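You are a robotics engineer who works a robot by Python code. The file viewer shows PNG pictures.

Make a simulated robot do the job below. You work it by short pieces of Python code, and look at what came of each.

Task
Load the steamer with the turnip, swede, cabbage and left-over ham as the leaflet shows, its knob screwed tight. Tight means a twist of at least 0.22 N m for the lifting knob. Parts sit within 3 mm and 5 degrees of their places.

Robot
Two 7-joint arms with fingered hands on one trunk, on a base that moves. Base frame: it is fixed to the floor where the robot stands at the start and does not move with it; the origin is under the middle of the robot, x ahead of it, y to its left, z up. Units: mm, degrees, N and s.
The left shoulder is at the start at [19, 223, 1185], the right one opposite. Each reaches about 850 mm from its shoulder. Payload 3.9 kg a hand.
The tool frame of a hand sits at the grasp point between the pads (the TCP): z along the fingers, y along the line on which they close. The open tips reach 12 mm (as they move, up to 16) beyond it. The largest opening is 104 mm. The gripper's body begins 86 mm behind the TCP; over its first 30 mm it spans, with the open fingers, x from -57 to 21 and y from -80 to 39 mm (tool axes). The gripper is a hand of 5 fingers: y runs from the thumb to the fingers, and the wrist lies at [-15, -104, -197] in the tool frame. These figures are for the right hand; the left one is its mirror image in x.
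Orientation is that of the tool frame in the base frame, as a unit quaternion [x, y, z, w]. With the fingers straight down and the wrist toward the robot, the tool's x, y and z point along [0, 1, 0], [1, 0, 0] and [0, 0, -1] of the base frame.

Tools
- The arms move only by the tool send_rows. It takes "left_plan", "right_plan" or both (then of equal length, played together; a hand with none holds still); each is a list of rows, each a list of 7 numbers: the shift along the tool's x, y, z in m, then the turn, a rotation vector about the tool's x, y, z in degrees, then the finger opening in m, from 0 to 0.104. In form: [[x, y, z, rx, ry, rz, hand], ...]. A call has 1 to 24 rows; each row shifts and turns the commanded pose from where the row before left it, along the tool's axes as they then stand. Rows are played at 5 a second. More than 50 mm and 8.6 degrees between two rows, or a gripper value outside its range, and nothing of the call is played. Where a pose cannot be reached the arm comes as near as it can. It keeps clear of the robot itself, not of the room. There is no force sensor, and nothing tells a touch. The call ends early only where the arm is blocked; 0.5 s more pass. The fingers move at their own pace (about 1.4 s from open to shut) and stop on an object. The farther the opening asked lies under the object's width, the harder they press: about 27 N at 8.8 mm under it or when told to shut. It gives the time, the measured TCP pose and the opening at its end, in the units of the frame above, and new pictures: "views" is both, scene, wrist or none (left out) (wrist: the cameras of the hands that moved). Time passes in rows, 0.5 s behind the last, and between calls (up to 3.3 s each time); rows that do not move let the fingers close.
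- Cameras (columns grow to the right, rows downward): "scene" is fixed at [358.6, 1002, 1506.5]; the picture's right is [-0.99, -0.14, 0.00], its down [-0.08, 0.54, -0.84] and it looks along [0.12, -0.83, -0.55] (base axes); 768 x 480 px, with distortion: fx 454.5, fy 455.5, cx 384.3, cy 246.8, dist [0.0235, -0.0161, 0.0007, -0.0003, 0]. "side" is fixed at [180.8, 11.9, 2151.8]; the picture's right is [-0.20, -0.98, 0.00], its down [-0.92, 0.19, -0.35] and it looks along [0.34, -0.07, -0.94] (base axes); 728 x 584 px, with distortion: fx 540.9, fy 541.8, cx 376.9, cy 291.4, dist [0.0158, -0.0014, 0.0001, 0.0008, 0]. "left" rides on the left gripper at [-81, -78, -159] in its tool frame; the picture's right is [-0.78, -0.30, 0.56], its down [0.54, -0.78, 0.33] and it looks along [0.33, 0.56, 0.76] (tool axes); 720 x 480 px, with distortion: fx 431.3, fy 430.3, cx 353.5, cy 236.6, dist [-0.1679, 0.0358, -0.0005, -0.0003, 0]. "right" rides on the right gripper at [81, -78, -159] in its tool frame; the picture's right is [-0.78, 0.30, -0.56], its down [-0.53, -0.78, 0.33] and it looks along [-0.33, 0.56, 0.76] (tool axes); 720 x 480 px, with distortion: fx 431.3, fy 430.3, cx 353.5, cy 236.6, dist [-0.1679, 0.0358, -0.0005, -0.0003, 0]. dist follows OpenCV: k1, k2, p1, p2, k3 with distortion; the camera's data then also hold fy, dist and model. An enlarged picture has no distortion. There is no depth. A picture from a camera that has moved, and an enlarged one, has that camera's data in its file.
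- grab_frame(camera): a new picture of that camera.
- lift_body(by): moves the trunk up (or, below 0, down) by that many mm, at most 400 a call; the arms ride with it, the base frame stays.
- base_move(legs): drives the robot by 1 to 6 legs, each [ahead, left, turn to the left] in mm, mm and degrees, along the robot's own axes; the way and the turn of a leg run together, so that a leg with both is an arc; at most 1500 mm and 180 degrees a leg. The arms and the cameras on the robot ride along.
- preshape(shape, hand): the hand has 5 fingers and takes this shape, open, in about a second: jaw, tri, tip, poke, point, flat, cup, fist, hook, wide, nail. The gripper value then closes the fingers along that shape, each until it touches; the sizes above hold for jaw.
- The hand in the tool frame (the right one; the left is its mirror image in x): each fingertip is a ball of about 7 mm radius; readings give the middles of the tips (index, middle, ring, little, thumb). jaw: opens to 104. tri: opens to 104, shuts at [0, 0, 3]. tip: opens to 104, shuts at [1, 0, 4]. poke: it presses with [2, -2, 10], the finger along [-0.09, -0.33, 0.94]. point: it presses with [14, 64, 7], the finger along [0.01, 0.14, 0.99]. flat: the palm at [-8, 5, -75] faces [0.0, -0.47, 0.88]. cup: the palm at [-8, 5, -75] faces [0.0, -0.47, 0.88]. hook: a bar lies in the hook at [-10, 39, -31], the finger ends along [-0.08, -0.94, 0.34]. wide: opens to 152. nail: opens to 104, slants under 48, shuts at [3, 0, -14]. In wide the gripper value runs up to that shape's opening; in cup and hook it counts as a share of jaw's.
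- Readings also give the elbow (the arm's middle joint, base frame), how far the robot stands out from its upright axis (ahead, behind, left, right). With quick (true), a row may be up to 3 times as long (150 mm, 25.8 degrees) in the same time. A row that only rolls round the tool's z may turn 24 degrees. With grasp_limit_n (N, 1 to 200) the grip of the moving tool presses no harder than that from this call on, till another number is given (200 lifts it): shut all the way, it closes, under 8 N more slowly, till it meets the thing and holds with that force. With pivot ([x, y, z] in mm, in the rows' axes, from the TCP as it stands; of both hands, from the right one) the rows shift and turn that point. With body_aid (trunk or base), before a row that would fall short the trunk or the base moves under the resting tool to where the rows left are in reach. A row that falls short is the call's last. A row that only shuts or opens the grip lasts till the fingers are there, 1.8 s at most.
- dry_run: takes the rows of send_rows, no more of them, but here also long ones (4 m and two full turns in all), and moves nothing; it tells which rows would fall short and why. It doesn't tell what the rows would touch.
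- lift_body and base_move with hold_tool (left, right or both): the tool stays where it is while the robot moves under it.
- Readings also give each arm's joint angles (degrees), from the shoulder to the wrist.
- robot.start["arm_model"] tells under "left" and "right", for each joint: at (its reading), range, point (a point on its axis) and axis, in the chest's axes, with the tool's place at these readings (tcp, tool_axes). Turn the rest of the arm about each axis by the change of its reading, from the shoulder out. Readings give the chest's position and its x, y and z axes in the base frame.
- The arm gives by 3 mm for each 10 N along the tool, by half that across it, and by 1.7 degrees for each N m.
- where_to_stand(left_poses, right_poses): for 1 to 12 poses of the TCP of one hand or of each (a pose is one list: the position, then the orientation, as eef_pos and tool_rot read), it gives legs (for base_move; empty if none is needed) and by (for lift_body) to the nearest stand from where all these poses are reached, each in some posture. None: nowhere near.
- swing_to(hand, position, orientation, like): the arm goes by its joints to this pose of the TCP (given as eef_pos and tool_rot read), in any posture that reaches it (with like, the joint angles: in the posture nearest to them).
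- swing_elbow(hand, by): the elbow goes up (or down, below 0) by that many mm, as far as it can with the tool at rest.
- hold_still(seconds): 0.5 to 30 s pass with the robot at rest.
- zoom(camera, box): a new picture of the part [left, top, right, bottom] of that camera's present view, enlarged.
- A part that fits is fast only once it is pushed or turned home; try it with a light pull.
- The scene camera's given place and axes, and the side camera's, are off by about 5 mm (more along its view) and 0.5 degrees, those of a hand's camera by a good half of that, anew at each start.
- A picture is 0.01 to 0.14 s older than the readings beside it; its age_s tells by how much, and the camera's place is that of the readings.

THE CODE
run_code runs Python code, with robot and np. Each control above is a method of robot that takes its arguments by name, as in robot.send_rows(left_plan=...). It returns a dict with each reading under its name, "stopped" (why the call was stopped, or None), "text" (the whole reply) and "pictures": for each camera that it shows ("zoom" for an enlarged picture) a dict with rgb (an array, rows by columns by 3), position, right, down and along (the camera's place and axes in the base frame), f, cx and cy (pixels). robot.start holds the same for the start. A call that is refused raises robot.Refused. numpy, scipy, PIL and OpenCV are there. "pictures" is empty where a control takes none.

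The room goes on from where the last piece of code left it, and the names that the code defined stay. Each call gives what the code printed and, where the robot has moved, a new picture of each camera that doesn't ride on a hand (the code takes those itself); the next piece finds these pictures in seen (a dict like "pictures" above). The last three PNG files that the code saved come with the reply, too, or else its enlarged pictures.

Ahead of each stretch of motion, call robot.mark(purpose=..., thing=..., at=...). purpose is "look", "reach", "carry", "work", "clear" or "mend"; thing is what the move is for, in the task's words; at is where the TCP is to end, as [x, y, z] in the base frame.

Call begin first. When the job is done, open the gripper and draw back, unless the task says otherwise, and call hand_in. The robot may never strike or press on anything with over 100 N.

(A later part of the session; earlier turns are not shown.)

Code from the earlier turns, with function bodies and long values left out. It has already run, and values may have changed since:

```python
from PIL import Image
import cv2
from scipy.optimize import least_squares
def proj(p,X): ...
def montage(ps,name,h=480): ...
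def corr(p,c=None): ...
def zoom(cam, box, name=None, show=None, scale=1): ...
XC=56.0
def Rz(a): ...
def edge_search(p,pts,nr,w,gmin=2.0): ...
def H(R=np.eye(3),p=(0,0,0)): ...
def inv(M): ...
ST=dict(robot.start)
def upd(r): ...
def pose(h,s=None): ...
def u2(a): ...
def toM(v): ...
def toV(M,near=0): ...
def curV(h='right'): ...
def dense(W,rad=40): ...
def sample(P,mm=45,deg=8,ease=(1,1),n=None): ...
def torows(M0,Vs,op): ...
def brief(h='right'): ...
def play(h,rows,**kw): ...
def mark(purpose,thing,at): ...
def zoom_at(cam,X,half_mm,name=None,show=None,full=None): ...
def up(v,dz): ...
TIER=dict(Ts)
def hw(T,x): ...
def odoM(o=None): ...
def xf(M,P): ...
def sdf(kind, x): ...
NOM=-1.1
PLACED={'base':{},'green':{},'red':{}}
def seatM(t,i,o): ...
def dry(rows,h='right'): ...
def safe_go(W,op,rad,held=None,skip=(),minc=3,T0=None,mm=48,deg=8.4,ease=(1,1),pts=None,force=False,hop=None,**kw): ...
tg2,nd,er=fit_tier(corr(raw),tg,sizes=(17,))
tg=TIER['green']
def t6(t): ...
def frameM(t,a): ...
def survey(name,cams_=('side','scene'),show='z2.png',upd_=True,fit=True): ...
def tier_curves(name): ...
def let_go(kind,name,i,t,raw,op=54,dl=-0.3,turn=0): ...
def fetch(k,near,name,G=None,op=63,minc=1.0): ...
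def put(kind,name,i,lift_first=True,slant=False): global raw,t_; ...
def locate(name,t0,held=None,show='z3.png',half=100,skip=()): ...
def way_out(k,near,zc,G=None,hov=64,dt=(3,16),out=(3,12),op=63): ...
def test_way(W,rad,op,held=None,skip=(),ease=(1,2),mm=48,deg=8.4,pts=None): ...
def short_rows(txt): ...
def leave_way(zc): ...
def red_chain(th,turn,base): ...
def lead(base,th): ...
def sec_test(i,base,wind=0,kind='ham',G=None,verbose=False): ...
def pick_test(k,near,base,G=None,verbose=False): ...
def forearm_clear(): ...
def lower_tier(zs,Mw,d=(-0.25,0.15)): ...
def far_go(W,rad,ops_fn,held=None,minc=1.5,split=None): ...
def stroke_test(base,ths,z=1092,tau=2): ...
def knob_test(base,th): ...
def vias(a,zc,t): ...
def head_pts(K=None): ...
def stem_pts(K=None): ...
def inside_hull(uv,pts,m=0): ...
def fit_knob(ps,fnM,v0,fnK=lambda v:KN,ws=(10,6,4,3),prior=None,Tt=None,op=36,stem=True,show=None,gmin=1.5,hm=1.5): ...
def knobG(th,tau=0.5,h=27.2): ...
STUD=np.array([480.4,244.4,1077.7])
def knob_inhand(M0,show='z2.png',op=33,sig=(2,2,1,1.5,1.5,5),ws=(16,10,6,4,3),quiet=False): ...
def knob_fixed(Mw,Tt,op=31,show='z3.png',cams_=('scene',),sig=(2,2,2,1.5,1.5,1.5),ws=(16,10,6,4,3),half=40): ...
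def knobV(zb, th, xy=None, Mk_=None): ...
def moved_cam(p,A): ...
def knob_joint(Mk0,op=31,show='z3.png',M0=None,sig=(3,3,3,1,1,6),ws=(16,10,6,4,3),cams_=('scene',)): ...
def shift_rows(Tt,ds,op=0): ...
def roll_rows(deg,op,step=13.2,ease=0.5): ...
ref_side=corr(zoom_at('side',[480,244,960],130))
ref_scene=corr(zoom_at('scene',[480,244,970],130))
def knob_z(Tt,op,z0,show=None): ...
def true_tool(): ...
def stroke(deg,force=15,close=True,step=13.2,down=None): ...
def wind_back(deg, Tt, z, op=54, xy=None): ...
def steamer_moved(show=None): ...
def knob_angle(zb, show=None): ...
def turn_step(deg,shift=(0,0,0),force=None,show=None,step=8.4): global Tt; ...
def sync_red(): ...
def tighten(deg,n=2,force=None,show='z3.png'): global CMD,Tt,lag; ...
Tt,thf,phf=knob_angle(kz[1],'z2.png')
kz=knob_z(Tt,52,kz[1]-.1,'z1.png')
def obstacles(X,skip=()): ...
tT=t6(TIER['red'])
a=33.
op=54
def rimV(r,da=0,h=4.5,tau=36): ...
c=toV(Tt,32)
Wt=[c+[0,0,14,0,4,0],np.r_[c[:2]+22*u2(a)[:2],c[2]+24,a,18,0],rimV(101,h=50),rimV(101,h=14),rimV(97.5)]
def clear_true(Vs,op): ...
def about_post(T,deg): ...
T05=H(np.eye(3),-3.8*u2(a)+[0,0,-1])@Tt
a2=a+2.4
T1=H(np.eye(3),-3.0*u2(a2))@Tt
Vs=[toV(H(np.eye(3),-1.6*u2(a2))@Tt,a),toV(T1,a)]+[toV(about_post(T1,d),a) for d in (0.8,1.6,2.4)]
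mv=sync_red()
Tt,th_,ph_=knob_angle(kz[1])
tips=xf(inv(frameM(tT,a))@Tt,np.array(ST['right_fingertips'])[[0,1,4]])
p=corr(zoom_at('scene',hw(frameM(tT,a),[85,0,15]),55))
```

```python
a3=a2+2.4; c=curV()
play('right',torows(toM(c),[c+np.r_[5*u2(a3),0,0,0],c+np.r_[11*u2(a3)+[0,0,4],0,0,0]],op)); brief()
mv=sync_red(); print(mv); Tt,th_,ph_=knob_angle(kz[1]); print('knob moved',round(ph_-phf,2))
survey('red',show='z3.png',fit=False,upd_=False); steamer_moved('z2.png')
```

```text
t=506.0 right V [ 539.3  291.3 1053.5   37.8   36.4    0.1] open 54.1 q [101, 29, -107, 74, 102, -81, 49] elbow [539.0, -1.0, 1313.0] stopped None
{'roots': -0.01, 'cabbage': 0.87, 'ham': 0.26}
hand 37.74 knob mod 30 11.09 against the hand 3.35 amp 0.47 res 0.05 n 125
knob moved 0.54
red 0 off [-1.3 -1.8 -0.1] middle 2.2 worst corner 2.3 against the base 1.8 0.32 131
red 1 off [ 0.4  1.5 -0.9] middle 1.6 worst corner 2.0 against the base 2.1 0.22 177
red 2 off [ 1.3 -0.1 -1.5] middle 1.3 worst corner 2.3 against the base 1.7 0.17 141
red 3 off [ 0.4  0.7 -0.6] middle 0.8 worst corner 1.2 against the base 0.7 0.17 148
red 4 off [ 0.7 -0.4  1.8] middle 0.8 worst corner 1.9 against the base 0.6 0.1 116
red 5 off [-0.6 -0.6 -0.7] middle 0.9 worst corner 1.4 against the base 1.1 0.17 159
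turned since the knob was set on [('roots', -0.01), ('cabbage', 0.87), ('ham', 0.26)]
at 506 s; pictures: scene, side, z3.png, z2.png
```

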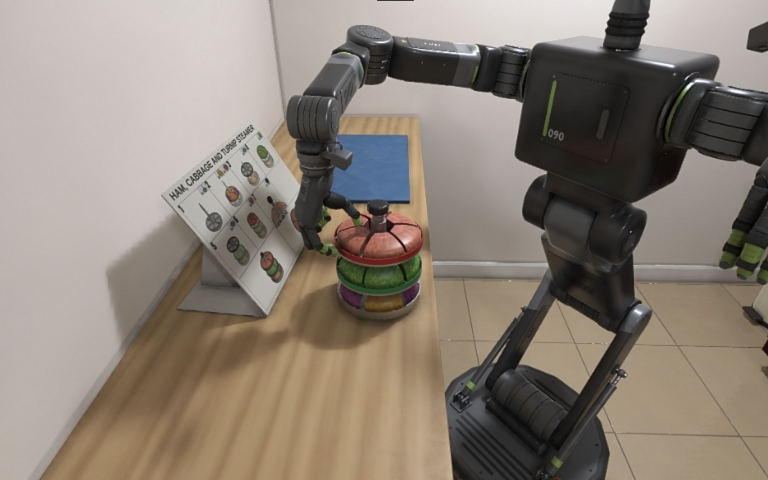

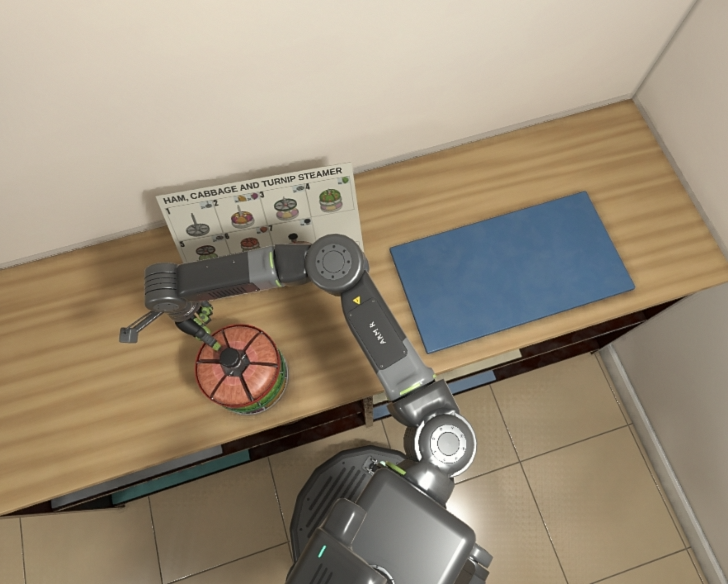

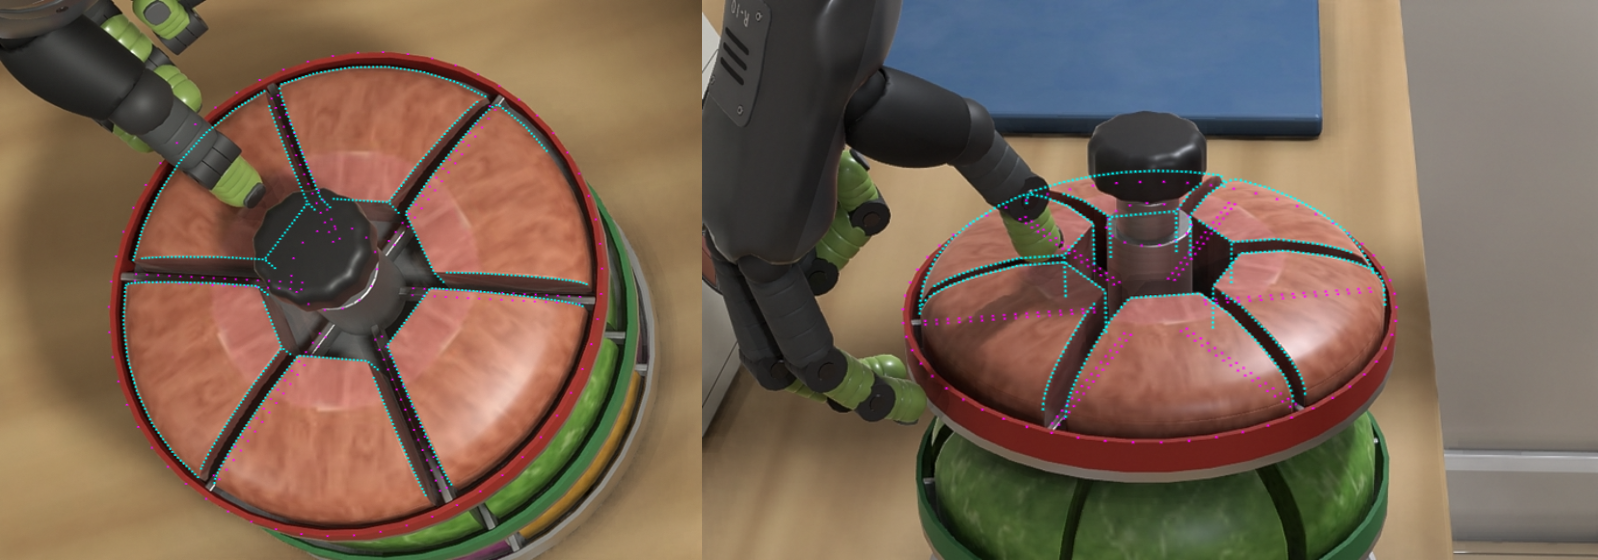

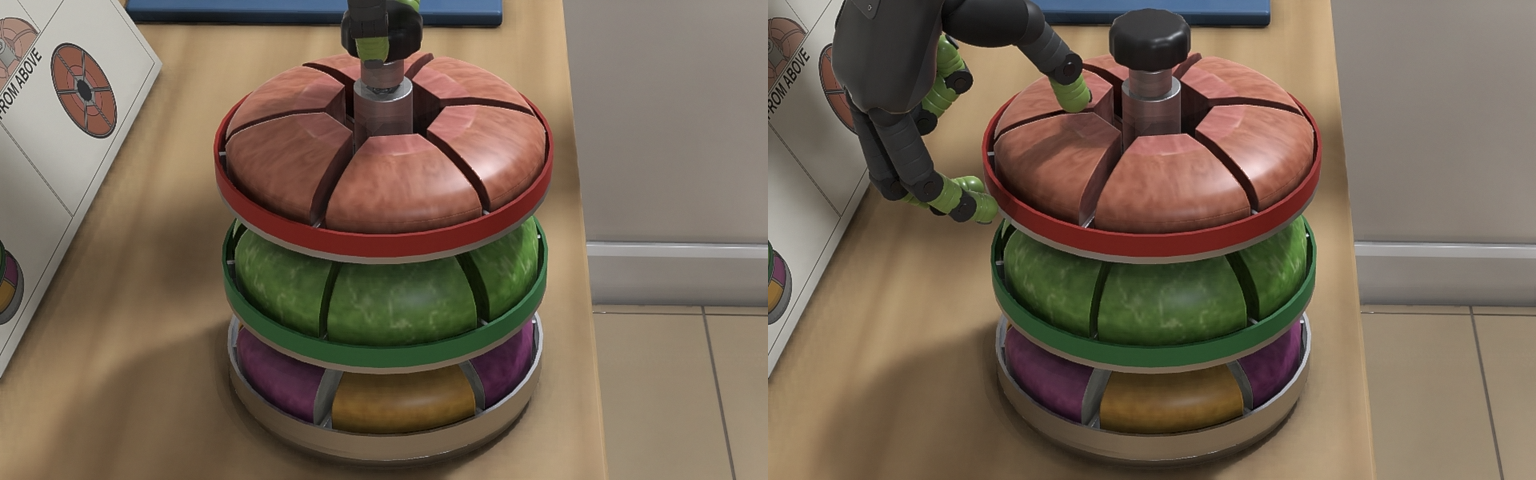

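```python
def surf_pts(name,kind,hs,n=72):
    t=t6(TIER[name]); out=[]
    for i in range(6):
        M=seatM(t,i,PLACED[name][i][1])
        for h in hs:
            for ang in np.linspace(-24,24,7):
                from scipy.optimize import brentq
                f=lambda r:sdf(kind,[[r*np.cos(np.radians(ang))-XC,r*np.sin(np.radians(ang)),h]])[0]
                try: r=brentq(f,55,95)
                except ValueError: continue
                out.append(hw(M,[r*np.cos(np.radians(ang))-XC,r*np.sin(np.radians(ang)),h]))
    return np.array(out)
def visible(p,X,zs_above,zown):
    ok=np.ones(len(X),bool); c=p['position']; b=TIER['base'][:2]
    nrm=X[:,:2]-b; v=c[:2]-X[:,:2]; ok&=(nrm*v).sum(1)/np.linalg.norm(nrm,axis=1)/np.linalg.norm(v,axis=1)>0.2
    for z in zs_above:
        s=(z-X[:,2])/(c[2]-X[:,2]); Y=X[:,:2]+v*s[:,None]; ok&=np.linalg.norm(Y-b,axis=1)>93
    return ok
def rigid_flow(name,kind,hs,zs_above,show=None):
    X=surf_pts(name,kind,hs); t=t6(TIER[name])
    X=np.r_[X,[hw(frameM(t,t[3]+60*i),[83.5,0,10]) for i in range(6)]]
    A=[];B=[];ims=[]; b=np.r_[TIER['base'][:2],0]
    for ref,cam,C in ((ref_scene,'scene',[480,244,970]),(ref_side,'side',[480,244,960])):
        p=corr(zoom_at(cam,C,130)); g0=cv2.cvtColor(ref['rgb'],cv2.COLOR_RGB2GRAY).astype(np.float32); g1=cv2.cvtColor(p['rgb'],cv2.COLOR_RGB2GRAY).astype(np.float32)
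        def nz(g): m=cv2.GaussianBlur(g,(0,0),7); g=cv2.GaussianBlur(g,(0,0),1); return np.clip(128+260*(g-m)/(m+15),0,255).astype(np.uint8)
        g0,g1=nz(g0),nz(g1); Y=X[visible(p,X,zs_above,0)]; uv=proj(p,Y).astype(np.float32)
        u1,st,err=cv2.calcOpticalFlowPyrLK(g0,g1,uv.reshape(-1,1,2),None,winSize=(17,17),maxLevel=2); u0,st2,_=cv2.calcOpticalFlowPyrLK(g1,g0,u1,None,winSize=(17,17),maxLevel=2)
        ok=(st[:,0]>0)&(np.linalg.norm(u0.reshape(-1,2)-uv,axis=1)<.4); d=(u1.reshape(-1,2)-uv)[ok]; Y=Y[ok]; uv=uv[ok]
        J=np.stack([proj(p,Y+[1,0,0])-uv,proj(p,Y+[0,1,0])-uv,proj(p,xf(H(np.eye(3),b)@H(Rz(1))@H(np.eye(3),-b),Y))-uv],2); A.append(J.reshape(-1,3)); B.append(d.ravel())
        im=p['rgb'].copy()
        for x,e in zip(uv,d): cv2.line(im,tuple(int(q) for q in x),tuple(int(q) for q in x+5*e),(255,255,255),1,cv2.LINE_AA)
        ims.append(cv2.resize(im,None,fx=560/im.shape[0],fy=560/im.shape[0]))
    n=[len(x)//2 for x in B]; A=np.concatenate(A); B=np.concatenate(B); f=least_squares(lambda x:A@x-B,np.zeros(3),loss='cauchy',f_scale=.25)
    print(name,'moved by dx,dy,yaw',f.x.round(2),n,np.median(np.abs(f.fun)).round(2))
    if show: montage(ims,show)
    return f.x
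gm=rigid_flow('green','cab',(18,24,30),[1017.9,1033.9],'z1.png'); bm=rigid_flow('base','root',(17,22),[949.8,965.8,1017.9])
def vs_base(name,t):
    tB=t6(TIER['base']); out=[]
    for i in range(6):
        v=PLACED[name][i][1]; tn_=np.r_[tB[:2],t[2],tB[3],0,0]; out.append((round(float(np.hypot(v[0]-NOM,v[1])),1),round(float(np.linalg.norm(hw(seatM(t,i,v),[0,0,18])-hw(seatM(tn_,i,[NOM,0,0]),[0,0,18]))),1)))
    return out
tg=t6(TIER['green']); print('before',tg.round(2),vs_base('green',tg)); tg2=tg+[gm[0],gm[1],0,gm[2],0,0]; print('now',tg2.round(2),vs_base('green',tg2))
```

```text
green moved by dx,dy,yaw [-0.54 -0.4   0.56] [19, 2] 0.1
Traceback (most recent call last):
  File "code185", line 37, in <module>
    gm=rigid_flow('green','cab',(18,24,30),[1017.9,1033.9],'z1.png'); bm=rigid_flow('base','root',(17,22),[949.8,965.8,1017.9])
                                                                         ~~~~~~~~~~^^^^^^^^^^^^^^^^^^^^^^^^^^^^^^^^^^^^^^^^^^^^
  File "code185", line 27, in rigid_flow
    u1,st,err=cv2.calcOpticalFlowPyrLK(g0,g1,uv.reshape(-1,1,2),None,winSize=(17,17),maxLevel=2); u0,st2,_=cv2.calcOpticalFlowPyrLK(g1,g0,u1,None,winSize=(17,17),maxLevel=2)
                                                                                                           ~~~~~~~~~~~~~~~~~~~~~~~~^^^^^^^^^^^^^^^^^^^^^^^^^^^^^^^^^^^^^^^^^^
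cv2.error: OpenCV(4.12.0) /io/opencv/modules/video/src/lkpyramid.cpp:1281: error: (-215:Assertion failed) (npoints = prevPtsMat.checkVector(2, CV_32F, true)) >= 0 in function 'calc'
at 506 s; pictures: z1.png
```

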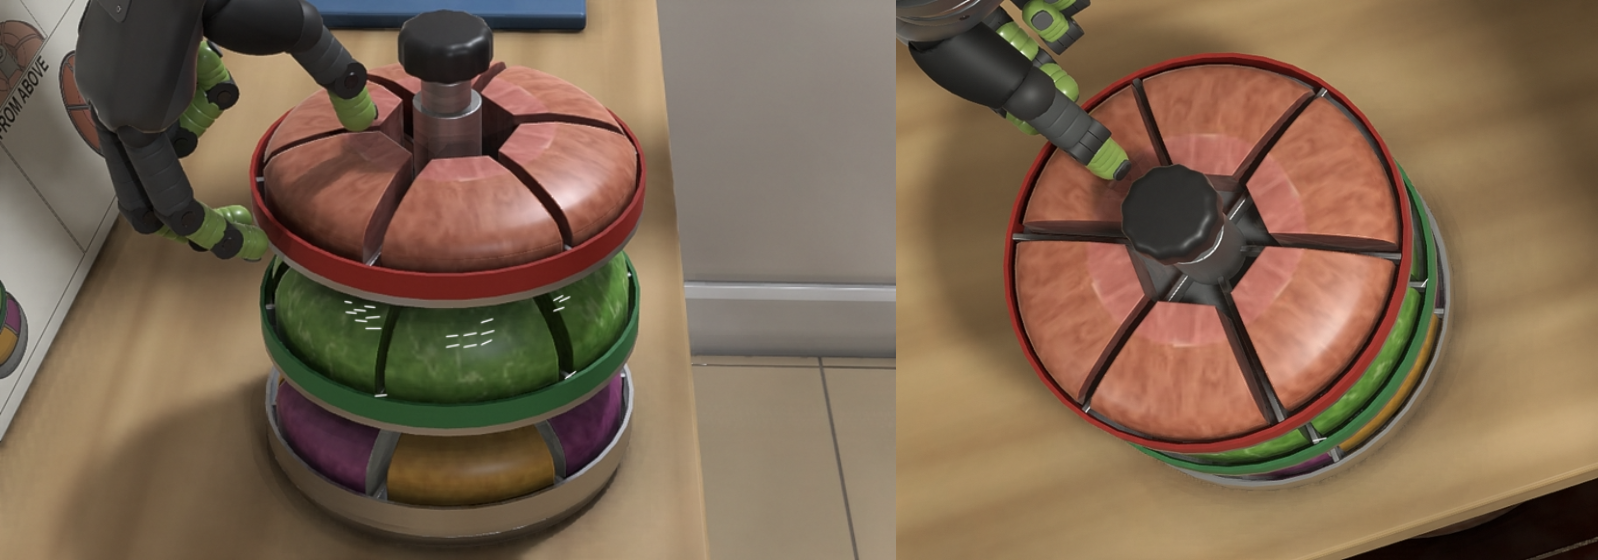

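```python
def vs_base(name,t,c=None):
    tB=t6(TIER['base']); out=[]; c=tB[:2] if c is None else c
    for i in range(6):
        v=PLACED[name][i][1]; tn_=np.r_[c,t[2],tB[3],0,0]; out.append((round(float(np.hypot(v[0]-NOM,v[1])),1),round(float(np.linalg.norm(hw(seatM(t,i,v),[0,0,18])-hw(seatM(tn_,i,[NOM,0,0]),[0,0,18]))),1)))
    return out
tg=t6(TIER['green']); print('before',tg.round(2),vs_base('green',tg)); tg2=tg+[gm[0],gm[1],0,gm[2],0,0]; print('now',tg2.round(2),vs_base('green',tg2),'against the stud axis',vs_base('green',tg2,STUD[:2]))
print('roots',vs_base('base',t6(TIER['base'])),[np.round(PLACED['base'][i][1]-[NOM,0,0],1).tolist() for i in range(6)])
print('red',vs_base('red',t6(TIER['red'])))
# direct check of the green rim's centre from both fixed cameras
ps=[corr(zoom_at(c,[480,244,965],105)) for c in ('scene','side')]
def rim_fit(name,z,zs_above):
    v=np.r_[TIER['base'][:2],88.]; an=np.radians(np.arange(0,360,2.))
    for w in (8,5,3):
        obs=[]
        for p in ps:
            X=np.c_[v[0]+v[2]*np.cos(an),v[1]+v[2]*np.sin(an),np.full(len(an),z)]; uv=proj(p,X); tn=np.roll(uv,-1,0)-np.roll(uv,1,0); nr=np.c_[tn[:,1],-tn[:,0]]/np.linalg.norm(tn,axis=1)[:,None]
            c=p['position']; ok=np.ones(len(X),bool)
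            for za in zs_above:
                s=(za-z)/(c[2]-z); ok&=np.linalg.norm(X[:,:2]+(c[:2]-X[:,:2])*s-v[:2],axis=1)>91
            ok&=((X[:,:2]-v[:2])*(c[:2]-X[:,:2])).sum(1)>0
            e,o=edge_search(p,uv,nr,w,1.5); ok&=o; obs.append((p,an[ok],nr[ok],e[ok]))
        f=least_squares(lambda v:np.concatenate([((proj(p,np.c_[v[0]+v[2]*np.cos(a_),v[1]+v[2]*np.sin(a_),np.full(len(a_),z)])-e)*nr).sum(1) for p,a_,nr,e in obs]+[[(v[2]-88)*30]]),v,loss='cauchy',f_scale=.7); v=f.x
    print(name,v.round(2),[len(o[1]) for o in obs],np.median(np.abs(f.fun)).round(2))
rim_fit('green',953.8,[1017.9,1033.9]); rim_fit('red',1021.9,[])
```

```text
before [480.05 244.58 953.73  16.25  -0.05   0.03] [(1.0, 2.1), (0.4, 0.7), (0.7, 1.4), (0.1, 0.3), (1.7, 2.2), (0.9, 0.1)]
now [479.51 244.18 953.73  16.81  -0.05   0.03] [(1.0, 3.0), (0.4, 1.7), (0.7, 2.4), (0.1, 1.0), (1.7, 1.9), (0.9, 0.5)] against the stud axis [(1.0, 2.8), (0.4, 1.6), (0.7, 2.4), (0.1, 1.1), (1.7, 1.9), (0.9, 0.3)]
roots [(1.8, 1.8), (1.8, 1.8), (1.9, 1.9), (0.8, 0.8), (1.4, 1.4), (1.1, 1.1)] [[1.1, -1.4, -1.0], [-1.1, 1.4, -0.5], [-0.2, 1.9, 0.4], [0.2, 0.7, 0.3], [-1.3, -0.6, 0.0], [-0.2, 1.0, 0.3]]
red [(1.9, 1.5), (1.6, 2.2), (1.3, 1.7), (0.8, 0.5), (0.4, 0.2), (0.7, 1.0)]
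green [479.75 243.84  88.11] [80, 74] 0.35
red [480.1  244.3   87.92] [83, 77] 0.33
at 506 s; pictures: 2207_zoom.png, 2209_zoom.png
```

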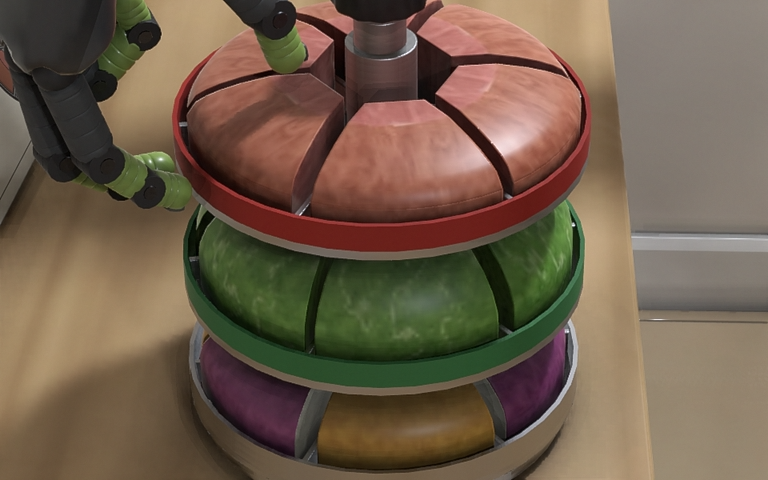

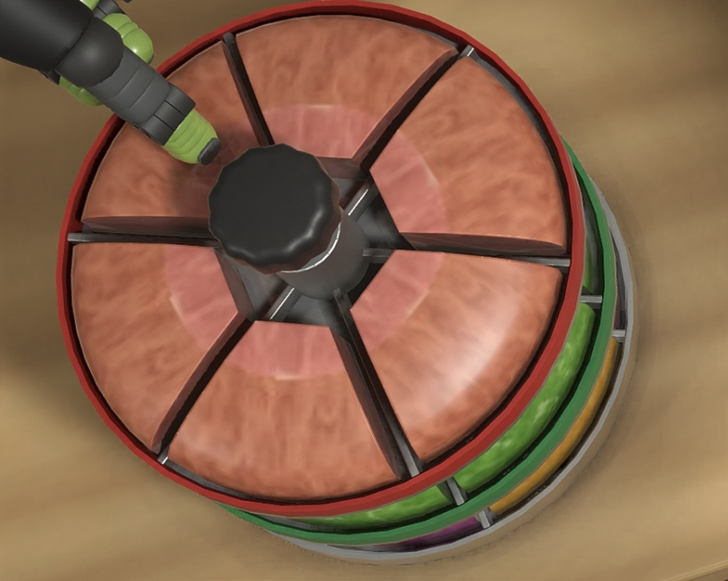

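```python
Tt=true_tool(); c=toV(Tt,38); gk=np.r_[STUD[:2],1096.0,52,-0.1,0]; mark('work','lifting knob',gk)
Wt=[c+np.r_[2*u2(38)+[0,0,42],0,-3,0],np.r_[STUD[:2]+22*u2(45)[:2],1122,47,16,0],gk+[0,0,16,0,3,0],gk]
Vs=sample(dense([c]+Wt,[20,15,8]),20,7.5,(1,2)); cl=clear_true([c]+list(Vs),53); rows=torows(Tt,Vs,54); print(len(Vs),cl,dry(rows)[0])
if all(v[0]>2.5 for v in cl.values()) and dry(rows)[0]:
    play('right',rows); brief(); Tt,thf,phf2=knob_angle(kz[1],'z1.png'); print(toV(Tt,52).round(2),sync_red())
```

```text
9 {'dish_red': (4.7, 'index', 0.0), 'red0': (10.7, 'thumb', 0.0), 'knob': (6.9, 'thumb', 7.7)} True
t=509.0 right V [ 482.4  244.1 1094.6   52.1   -0.5    0. ] open 54.1 q [112, 50, -110, 126, 63, -67, 77] elbow [551.0, -125.0, 1340.0] stopped None
hand 52.28 knob mod 30 12.00 against the hand 19.72 amp 0.40 res 0.08 n 155
[ 481.76  244.93 1094.8    52.28   -0.46   -0.02] {'roots': -0.02, 'cabbage': 0.87, 'ham': 0.24}
at 509 s; pictures: scene, side, z1.png
```

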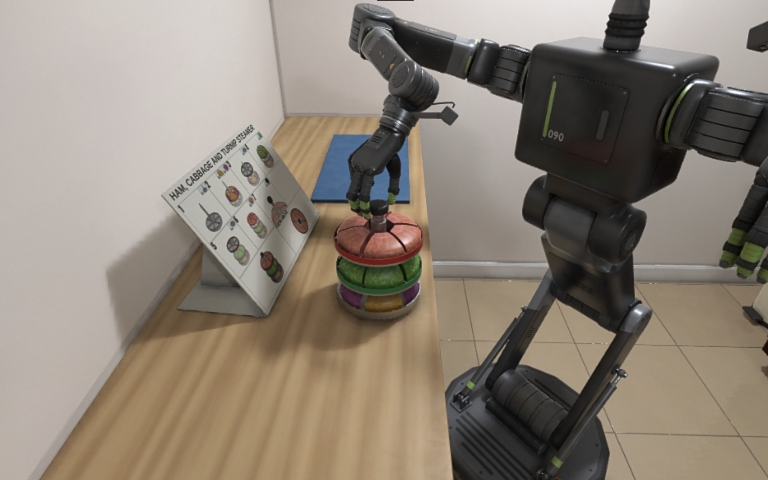

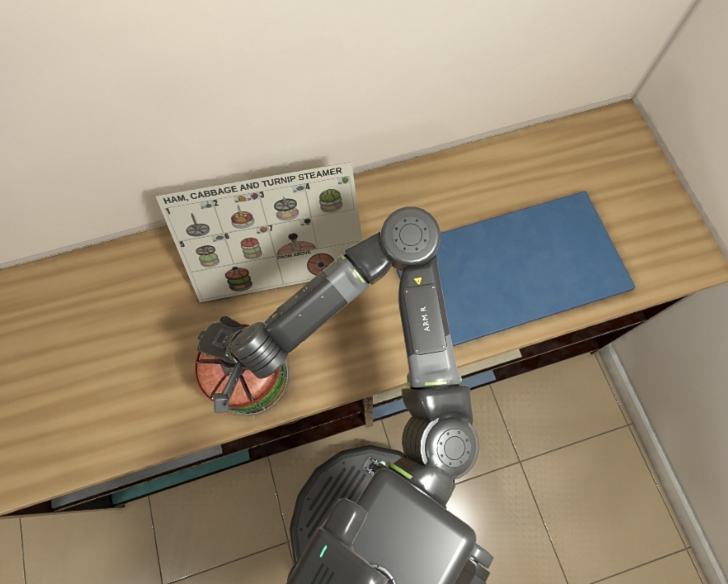

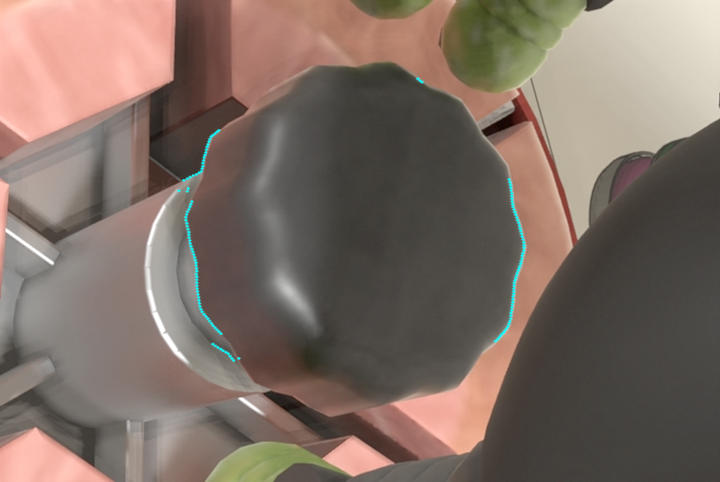

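```python
rows=torows(Tt,[np.r_[STUD[:2],1095.8,thf+1.5,-0.1,0]],44)+[[0,0,0,0,0,0,0.]]
play('right',rows,grasp_limit_n=27); print('shut on',ST['right_opening'])
Tt,th0,ph0=knob_angle(kz[1]); print(toV(Tt,th0).round(2)); CMD=th0; lag=0; phs=ph0
rows=[[0,0,0,0,0,12.,0.]]*3; assert dry(rows)[0]
r=robot.send_rows(right_plan=rows,views='wrist'); upd(r); r0=curV(); tips0=np.array(ST['right_fingertips'])[[0,1,4]]; Image.fromarray(r['pictures']['right']['rgb']).save('z3.png')
play('right',[[0,0,0,0,0,0,.052]]); r1=curV()
mv=sync_red(); print('readings loaded',r0.round(2),'free',r1.round(2),tips0.tolist(),r['stopped'],mv)
Tt,thf,phf3=knob_angle(kz[1],'z2.png'); print('knob went on by',round((phs-phf3)%30,1)); kz=knob_z(Tt,52,kz[1]-.1,'z1.png')
```

```text
shut on 27.7
hand 53.51 knob mod 30 11.51 against the hand 18.00 amp 0.42 res 0.08 n 157
[ 480.74  245.3  1096.24   53.51   -0.22    0.04]
readings loaded [ 479.8   244.8  1096.1    18.55   -0.17    0.55] free [ 481.5   242.9  1095.8    17.5    -0.09    0.07] [[11.4, 18.1, 3.0], [-9.8, 23.1, 4.3], [-8.8, -20.9, 2.5]] None {'roots': -0.03, 'cabbage': 0.65, 'ham': -0.08}
hand 17.62 knob mod 30 1.19 against the hand 13.57 amp 0.45 res 0.06 n 156
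knob went on by 10.3
knob bottom z 1065.47 gap -0.43 x off -0.04 yaw mod 30 2.7 0.47 [154, 63]
at 514 s; pictures: scene, side, z3.png, z2.png, z1.png
```

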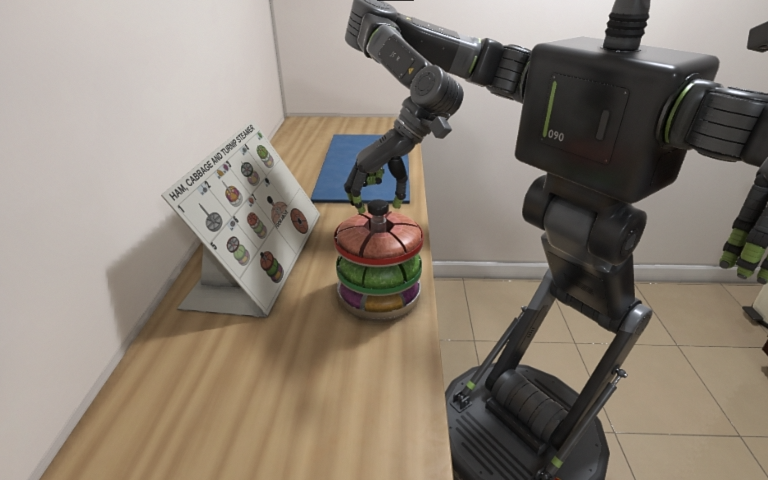

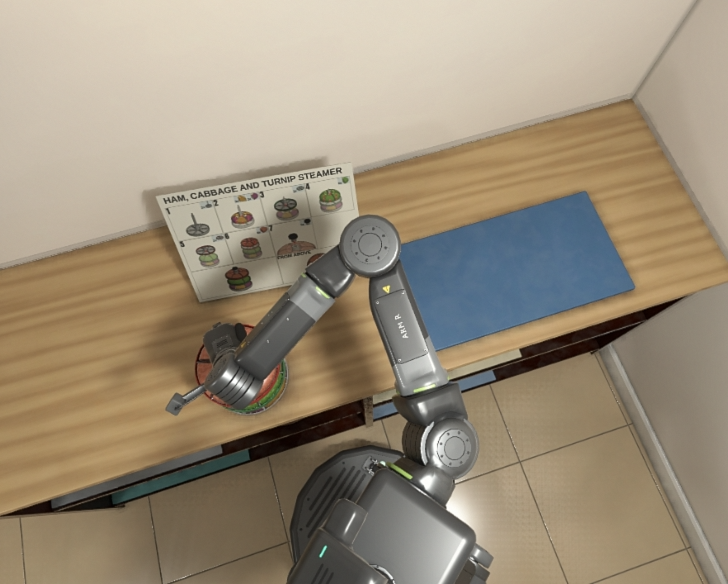

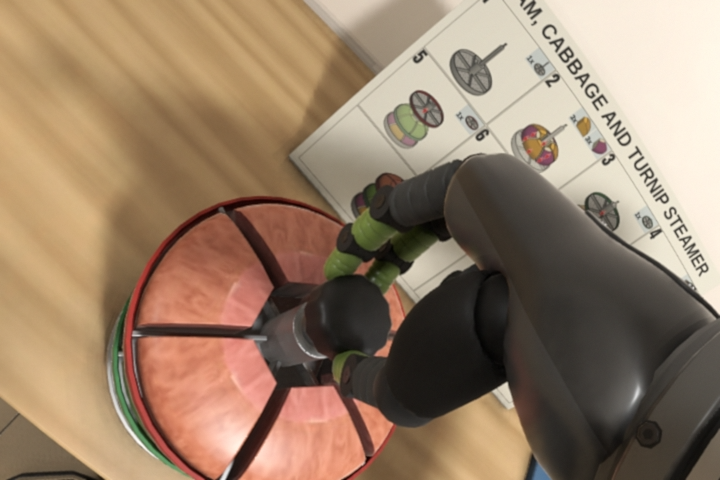

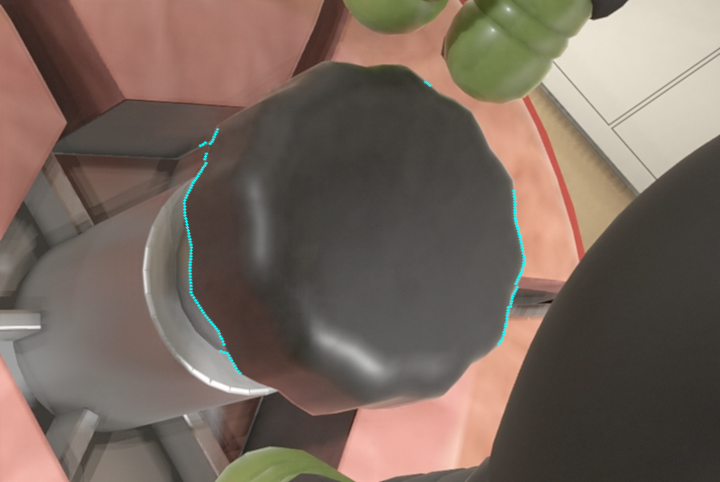

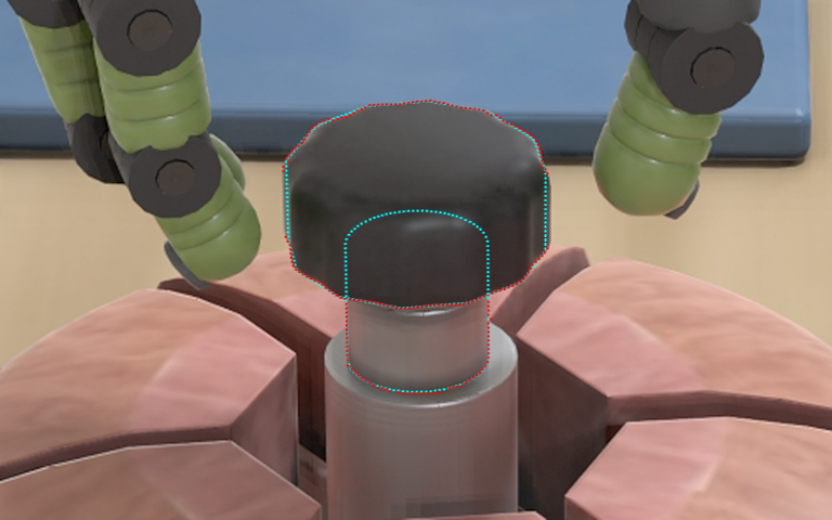

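```python
gm=rigid_flow('green','cab',(16,20,24,28,32),[1017.9,1033.9],None)
tg2=t6(TIER['green'])+[gm[0],gm[1],0,gm[2],0,0]; print('green',tg2.round(2),vs_base('green',tg2),'stud axis',vs_base('green',tg2,STUD[:2]))
ps=[corr(zoom_at(c,[480,244,965],105)) for c in ('scene','side')]; rim_fit('green',953.8,[1017.9,1033.9])
print('red',t6(TIER['red']).round(2),vs_base('red',t6(TIER['red'])))
keep=TIER['green'].copy(); TIER['green']=tg2
survey('green',cams_=('scene',),show='z2.png',fit=False,upd_=False); TIER['green']=keep
```

```text
green moved by dx,dy,yaw [-0.42 -0.38  0.43] [33, 2] 0.11
green [479.63 244.2  953.73  16.68  -0.05   0.03] [(1.0, 2.7), (0.4, 1.5), (0.7, 2.2), (0.1, 0.9), (1.7, 1.9), (0.9, 0.4)] stud axis [(1.0, 2.6), (0.4, 1.3), (0.7, 2.2), (0.1, 0.9), (1.7, 1.9), (0.9, 0.2)]
green [479.79 243.77  88.16] [80, 67] 0.31
red [ 480.18  244.53 1021.97   15.46   -0.11    0.05] [(1.9, 1.7), (1.6, 1.9), (1.3, 1.8), (0.8, 0.3), (0.4, 0.6), (0.7, 1.1)]
green 0 off [-0.5  0.5  0.8] middle 0.7 worst corner 1.2 against the base 2.4 0.08 27
green 1 off [-0.2 -0.2 -2.1] middle 0.3 worst corner 1.8 against the base 1.7 0.11 38
green 2 off [ 0.3  0.7 -0. ] middle 0.8 worst corner 0.8 against the base 2.3 0.14 26
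green 3 off [ 0.1 -0.  -0.7] middle 0.1 worst corner 0.7 against the base 0.9 0.0 0
green 4 off [-1.6  0.7 -0.3] middle 1.7 worst corner 1.9 against the base 1.9 0.0 0
green 5 off [ 2.6 -0.5 -1.1] middle 2.7 worst corner 3.5 against the base 1.8 0.01 1
at 514 s; pictures: z2.png
```

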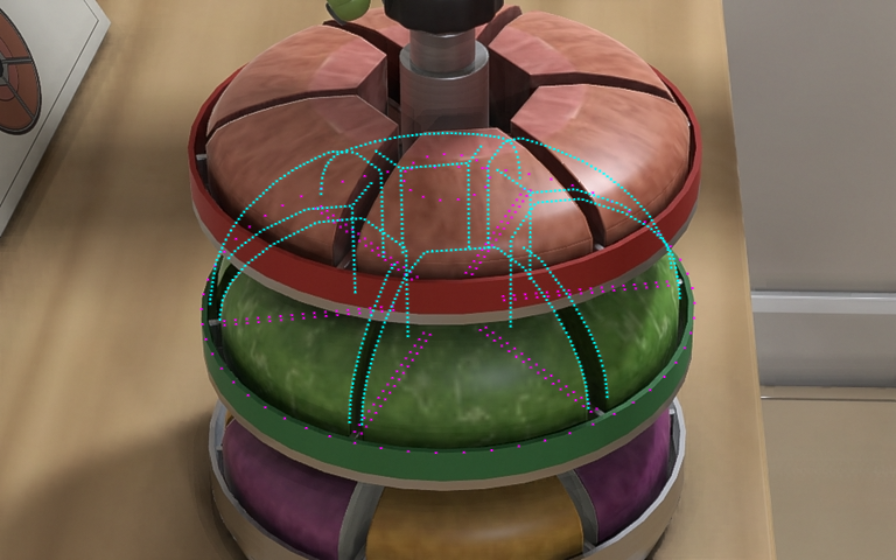

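```python
c=curV(); e=np.r_[590,-40,1150,40,3,0]; mark('clear','lifting knob',e)
safe_go([up(c,50),e],70,[25],minc=2,ease=(1,2),hop=56)
mv=sync_red(); print(mv)
survey('red',show='z3.png',fit=False,upd_=False)
gm=rigid_flow('green','cab',(16,20,24,28,32),[1017.9,1033.9],None); tg2=t6(TIER['green'])+[gm[0],gm[1],0,gm[2],0,0]; print('green',tg2.round(2),vs_base('green',tg2))
kz=knob_z(odoM()@pose('right'),70,kz[1])
z=zoom_at('scene',[480,244,990],135); z2=zoom('side',[150,150,660,440])
montage([cv2.resize(i,None,fx=560/i.shape[0],fy=560/i.shape[0]) for i in (z['rgb'],z2['rgb'])],'z1.png')
```

```text
9 rows {} clear {}
t=516.7 right V [ 589.4  -41.7 1149.3   40.1    2.9    0. ] open 67.1 q [127, 104, -101, 129, 82, -85, 29] elbow [427.0, -367.0, 1225.0] stopped None
{'roots': -0.02, 'cabbage': 0.65, 'ham': -0.14}
red 0 off [-1.2 -1.9 -0. ] middle 2.2 worst corner 2.2 against the base 2.1 0.32 156
red 1 off [ 0.3  1.6 -0.9] middle 1.6 worst corner 2.1 against the base 1.8 0.23 177
red 2 off [ 1.3 -0.1 -1.4] middle 1.3 worst corner 2.3 against the base 1.8 0.15 141
red 3 off [ 0.5  0.8 -0.6] middle 0.9 worst corner 1.2 against the base 0.6 0.15 148
red 4 off [ 0.7 -0.4  1.9] middle 0.8 worst corner 1.9 against the base 0.9 0.12 119
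red 5 off [-0.7 -0.6 -0.6] middle 0.9 worst corner 1.4 against the base 1.3 0.21 182
green moved by dx,dy,yaw [-0.46 -0.37  0.39] [33, 2] 0.09
green [479.59 244.21 953.73  16.64  -0.05   0.03] [(1.0, 2.7), (0.4, 1.5), (0.7, 2.2), (0.1, 0.9), (1.7, 1.9), (0.9, 0.4)]
knob bottom z 1065.49 gap -0.41 x off -0.03 yaw mod 30 2.5 0.47 [155, 61]
at 517 s; pictures: scene, side, z3.png, z1.png
```

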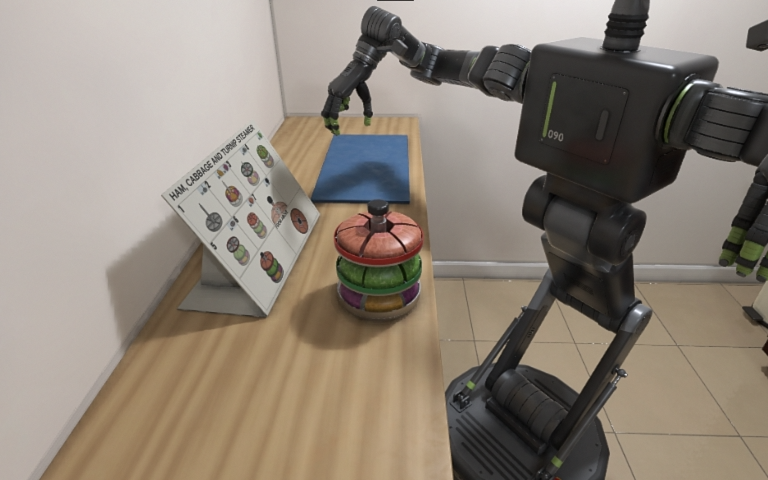

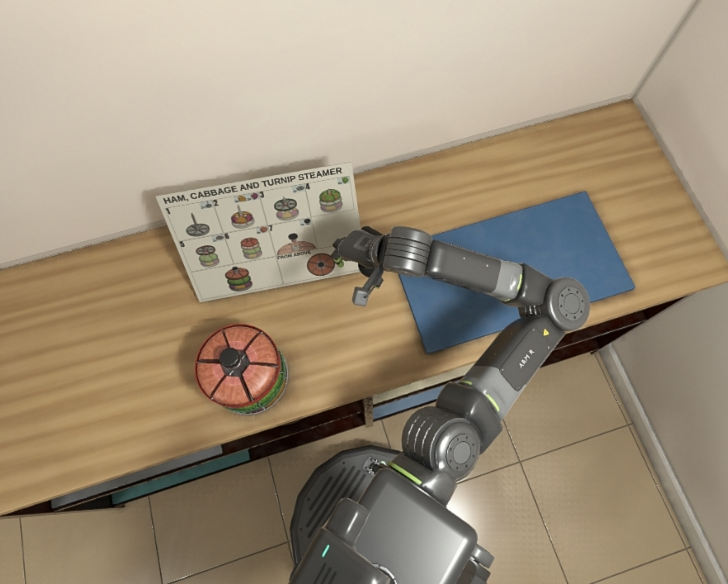

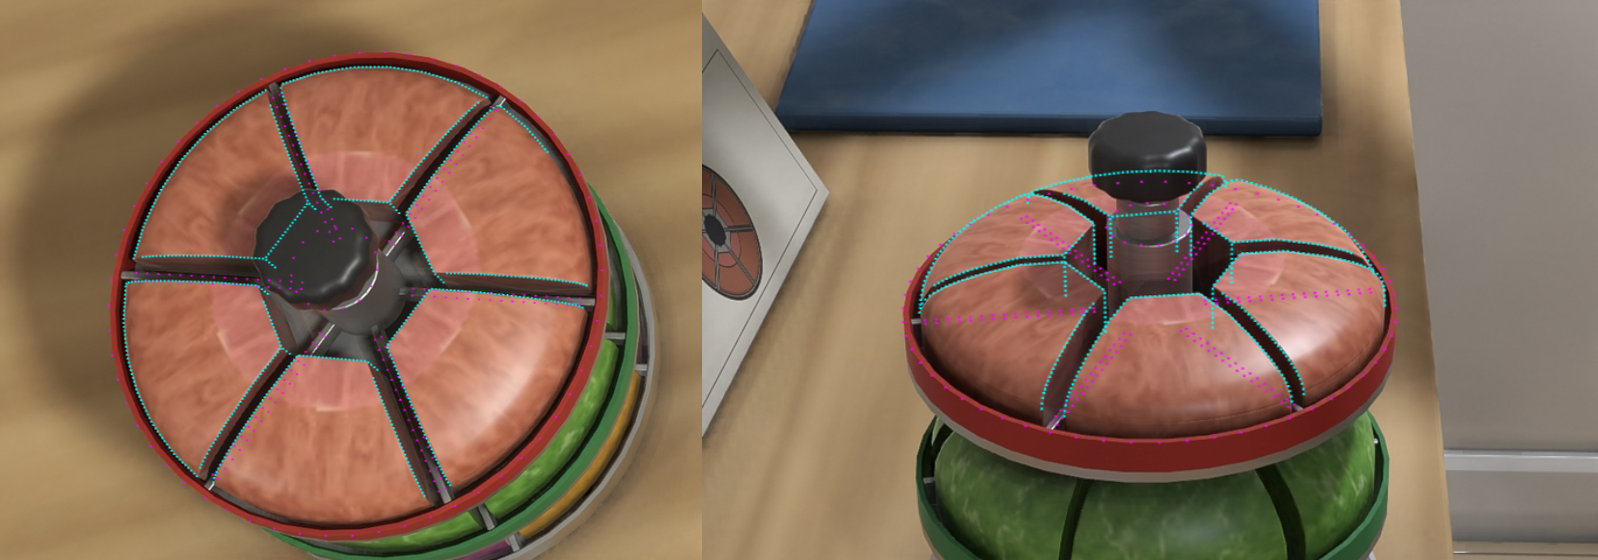

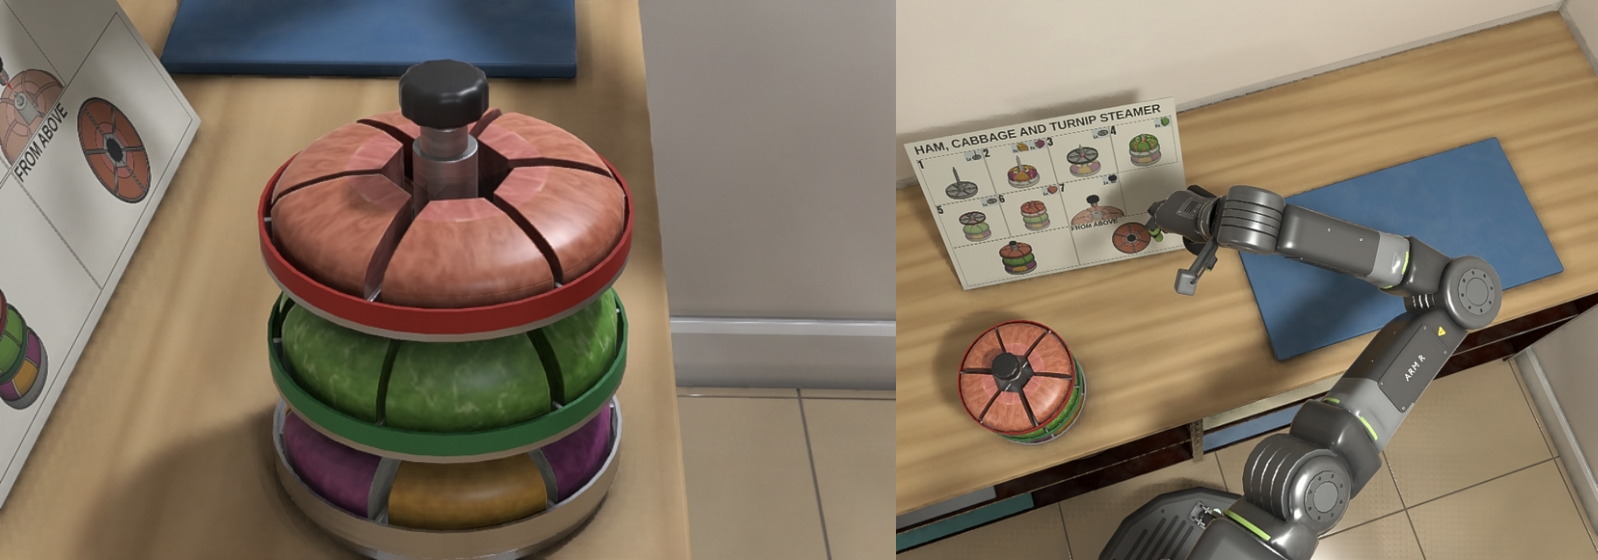

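Request:
hand_in()

```text
Handed in.
```

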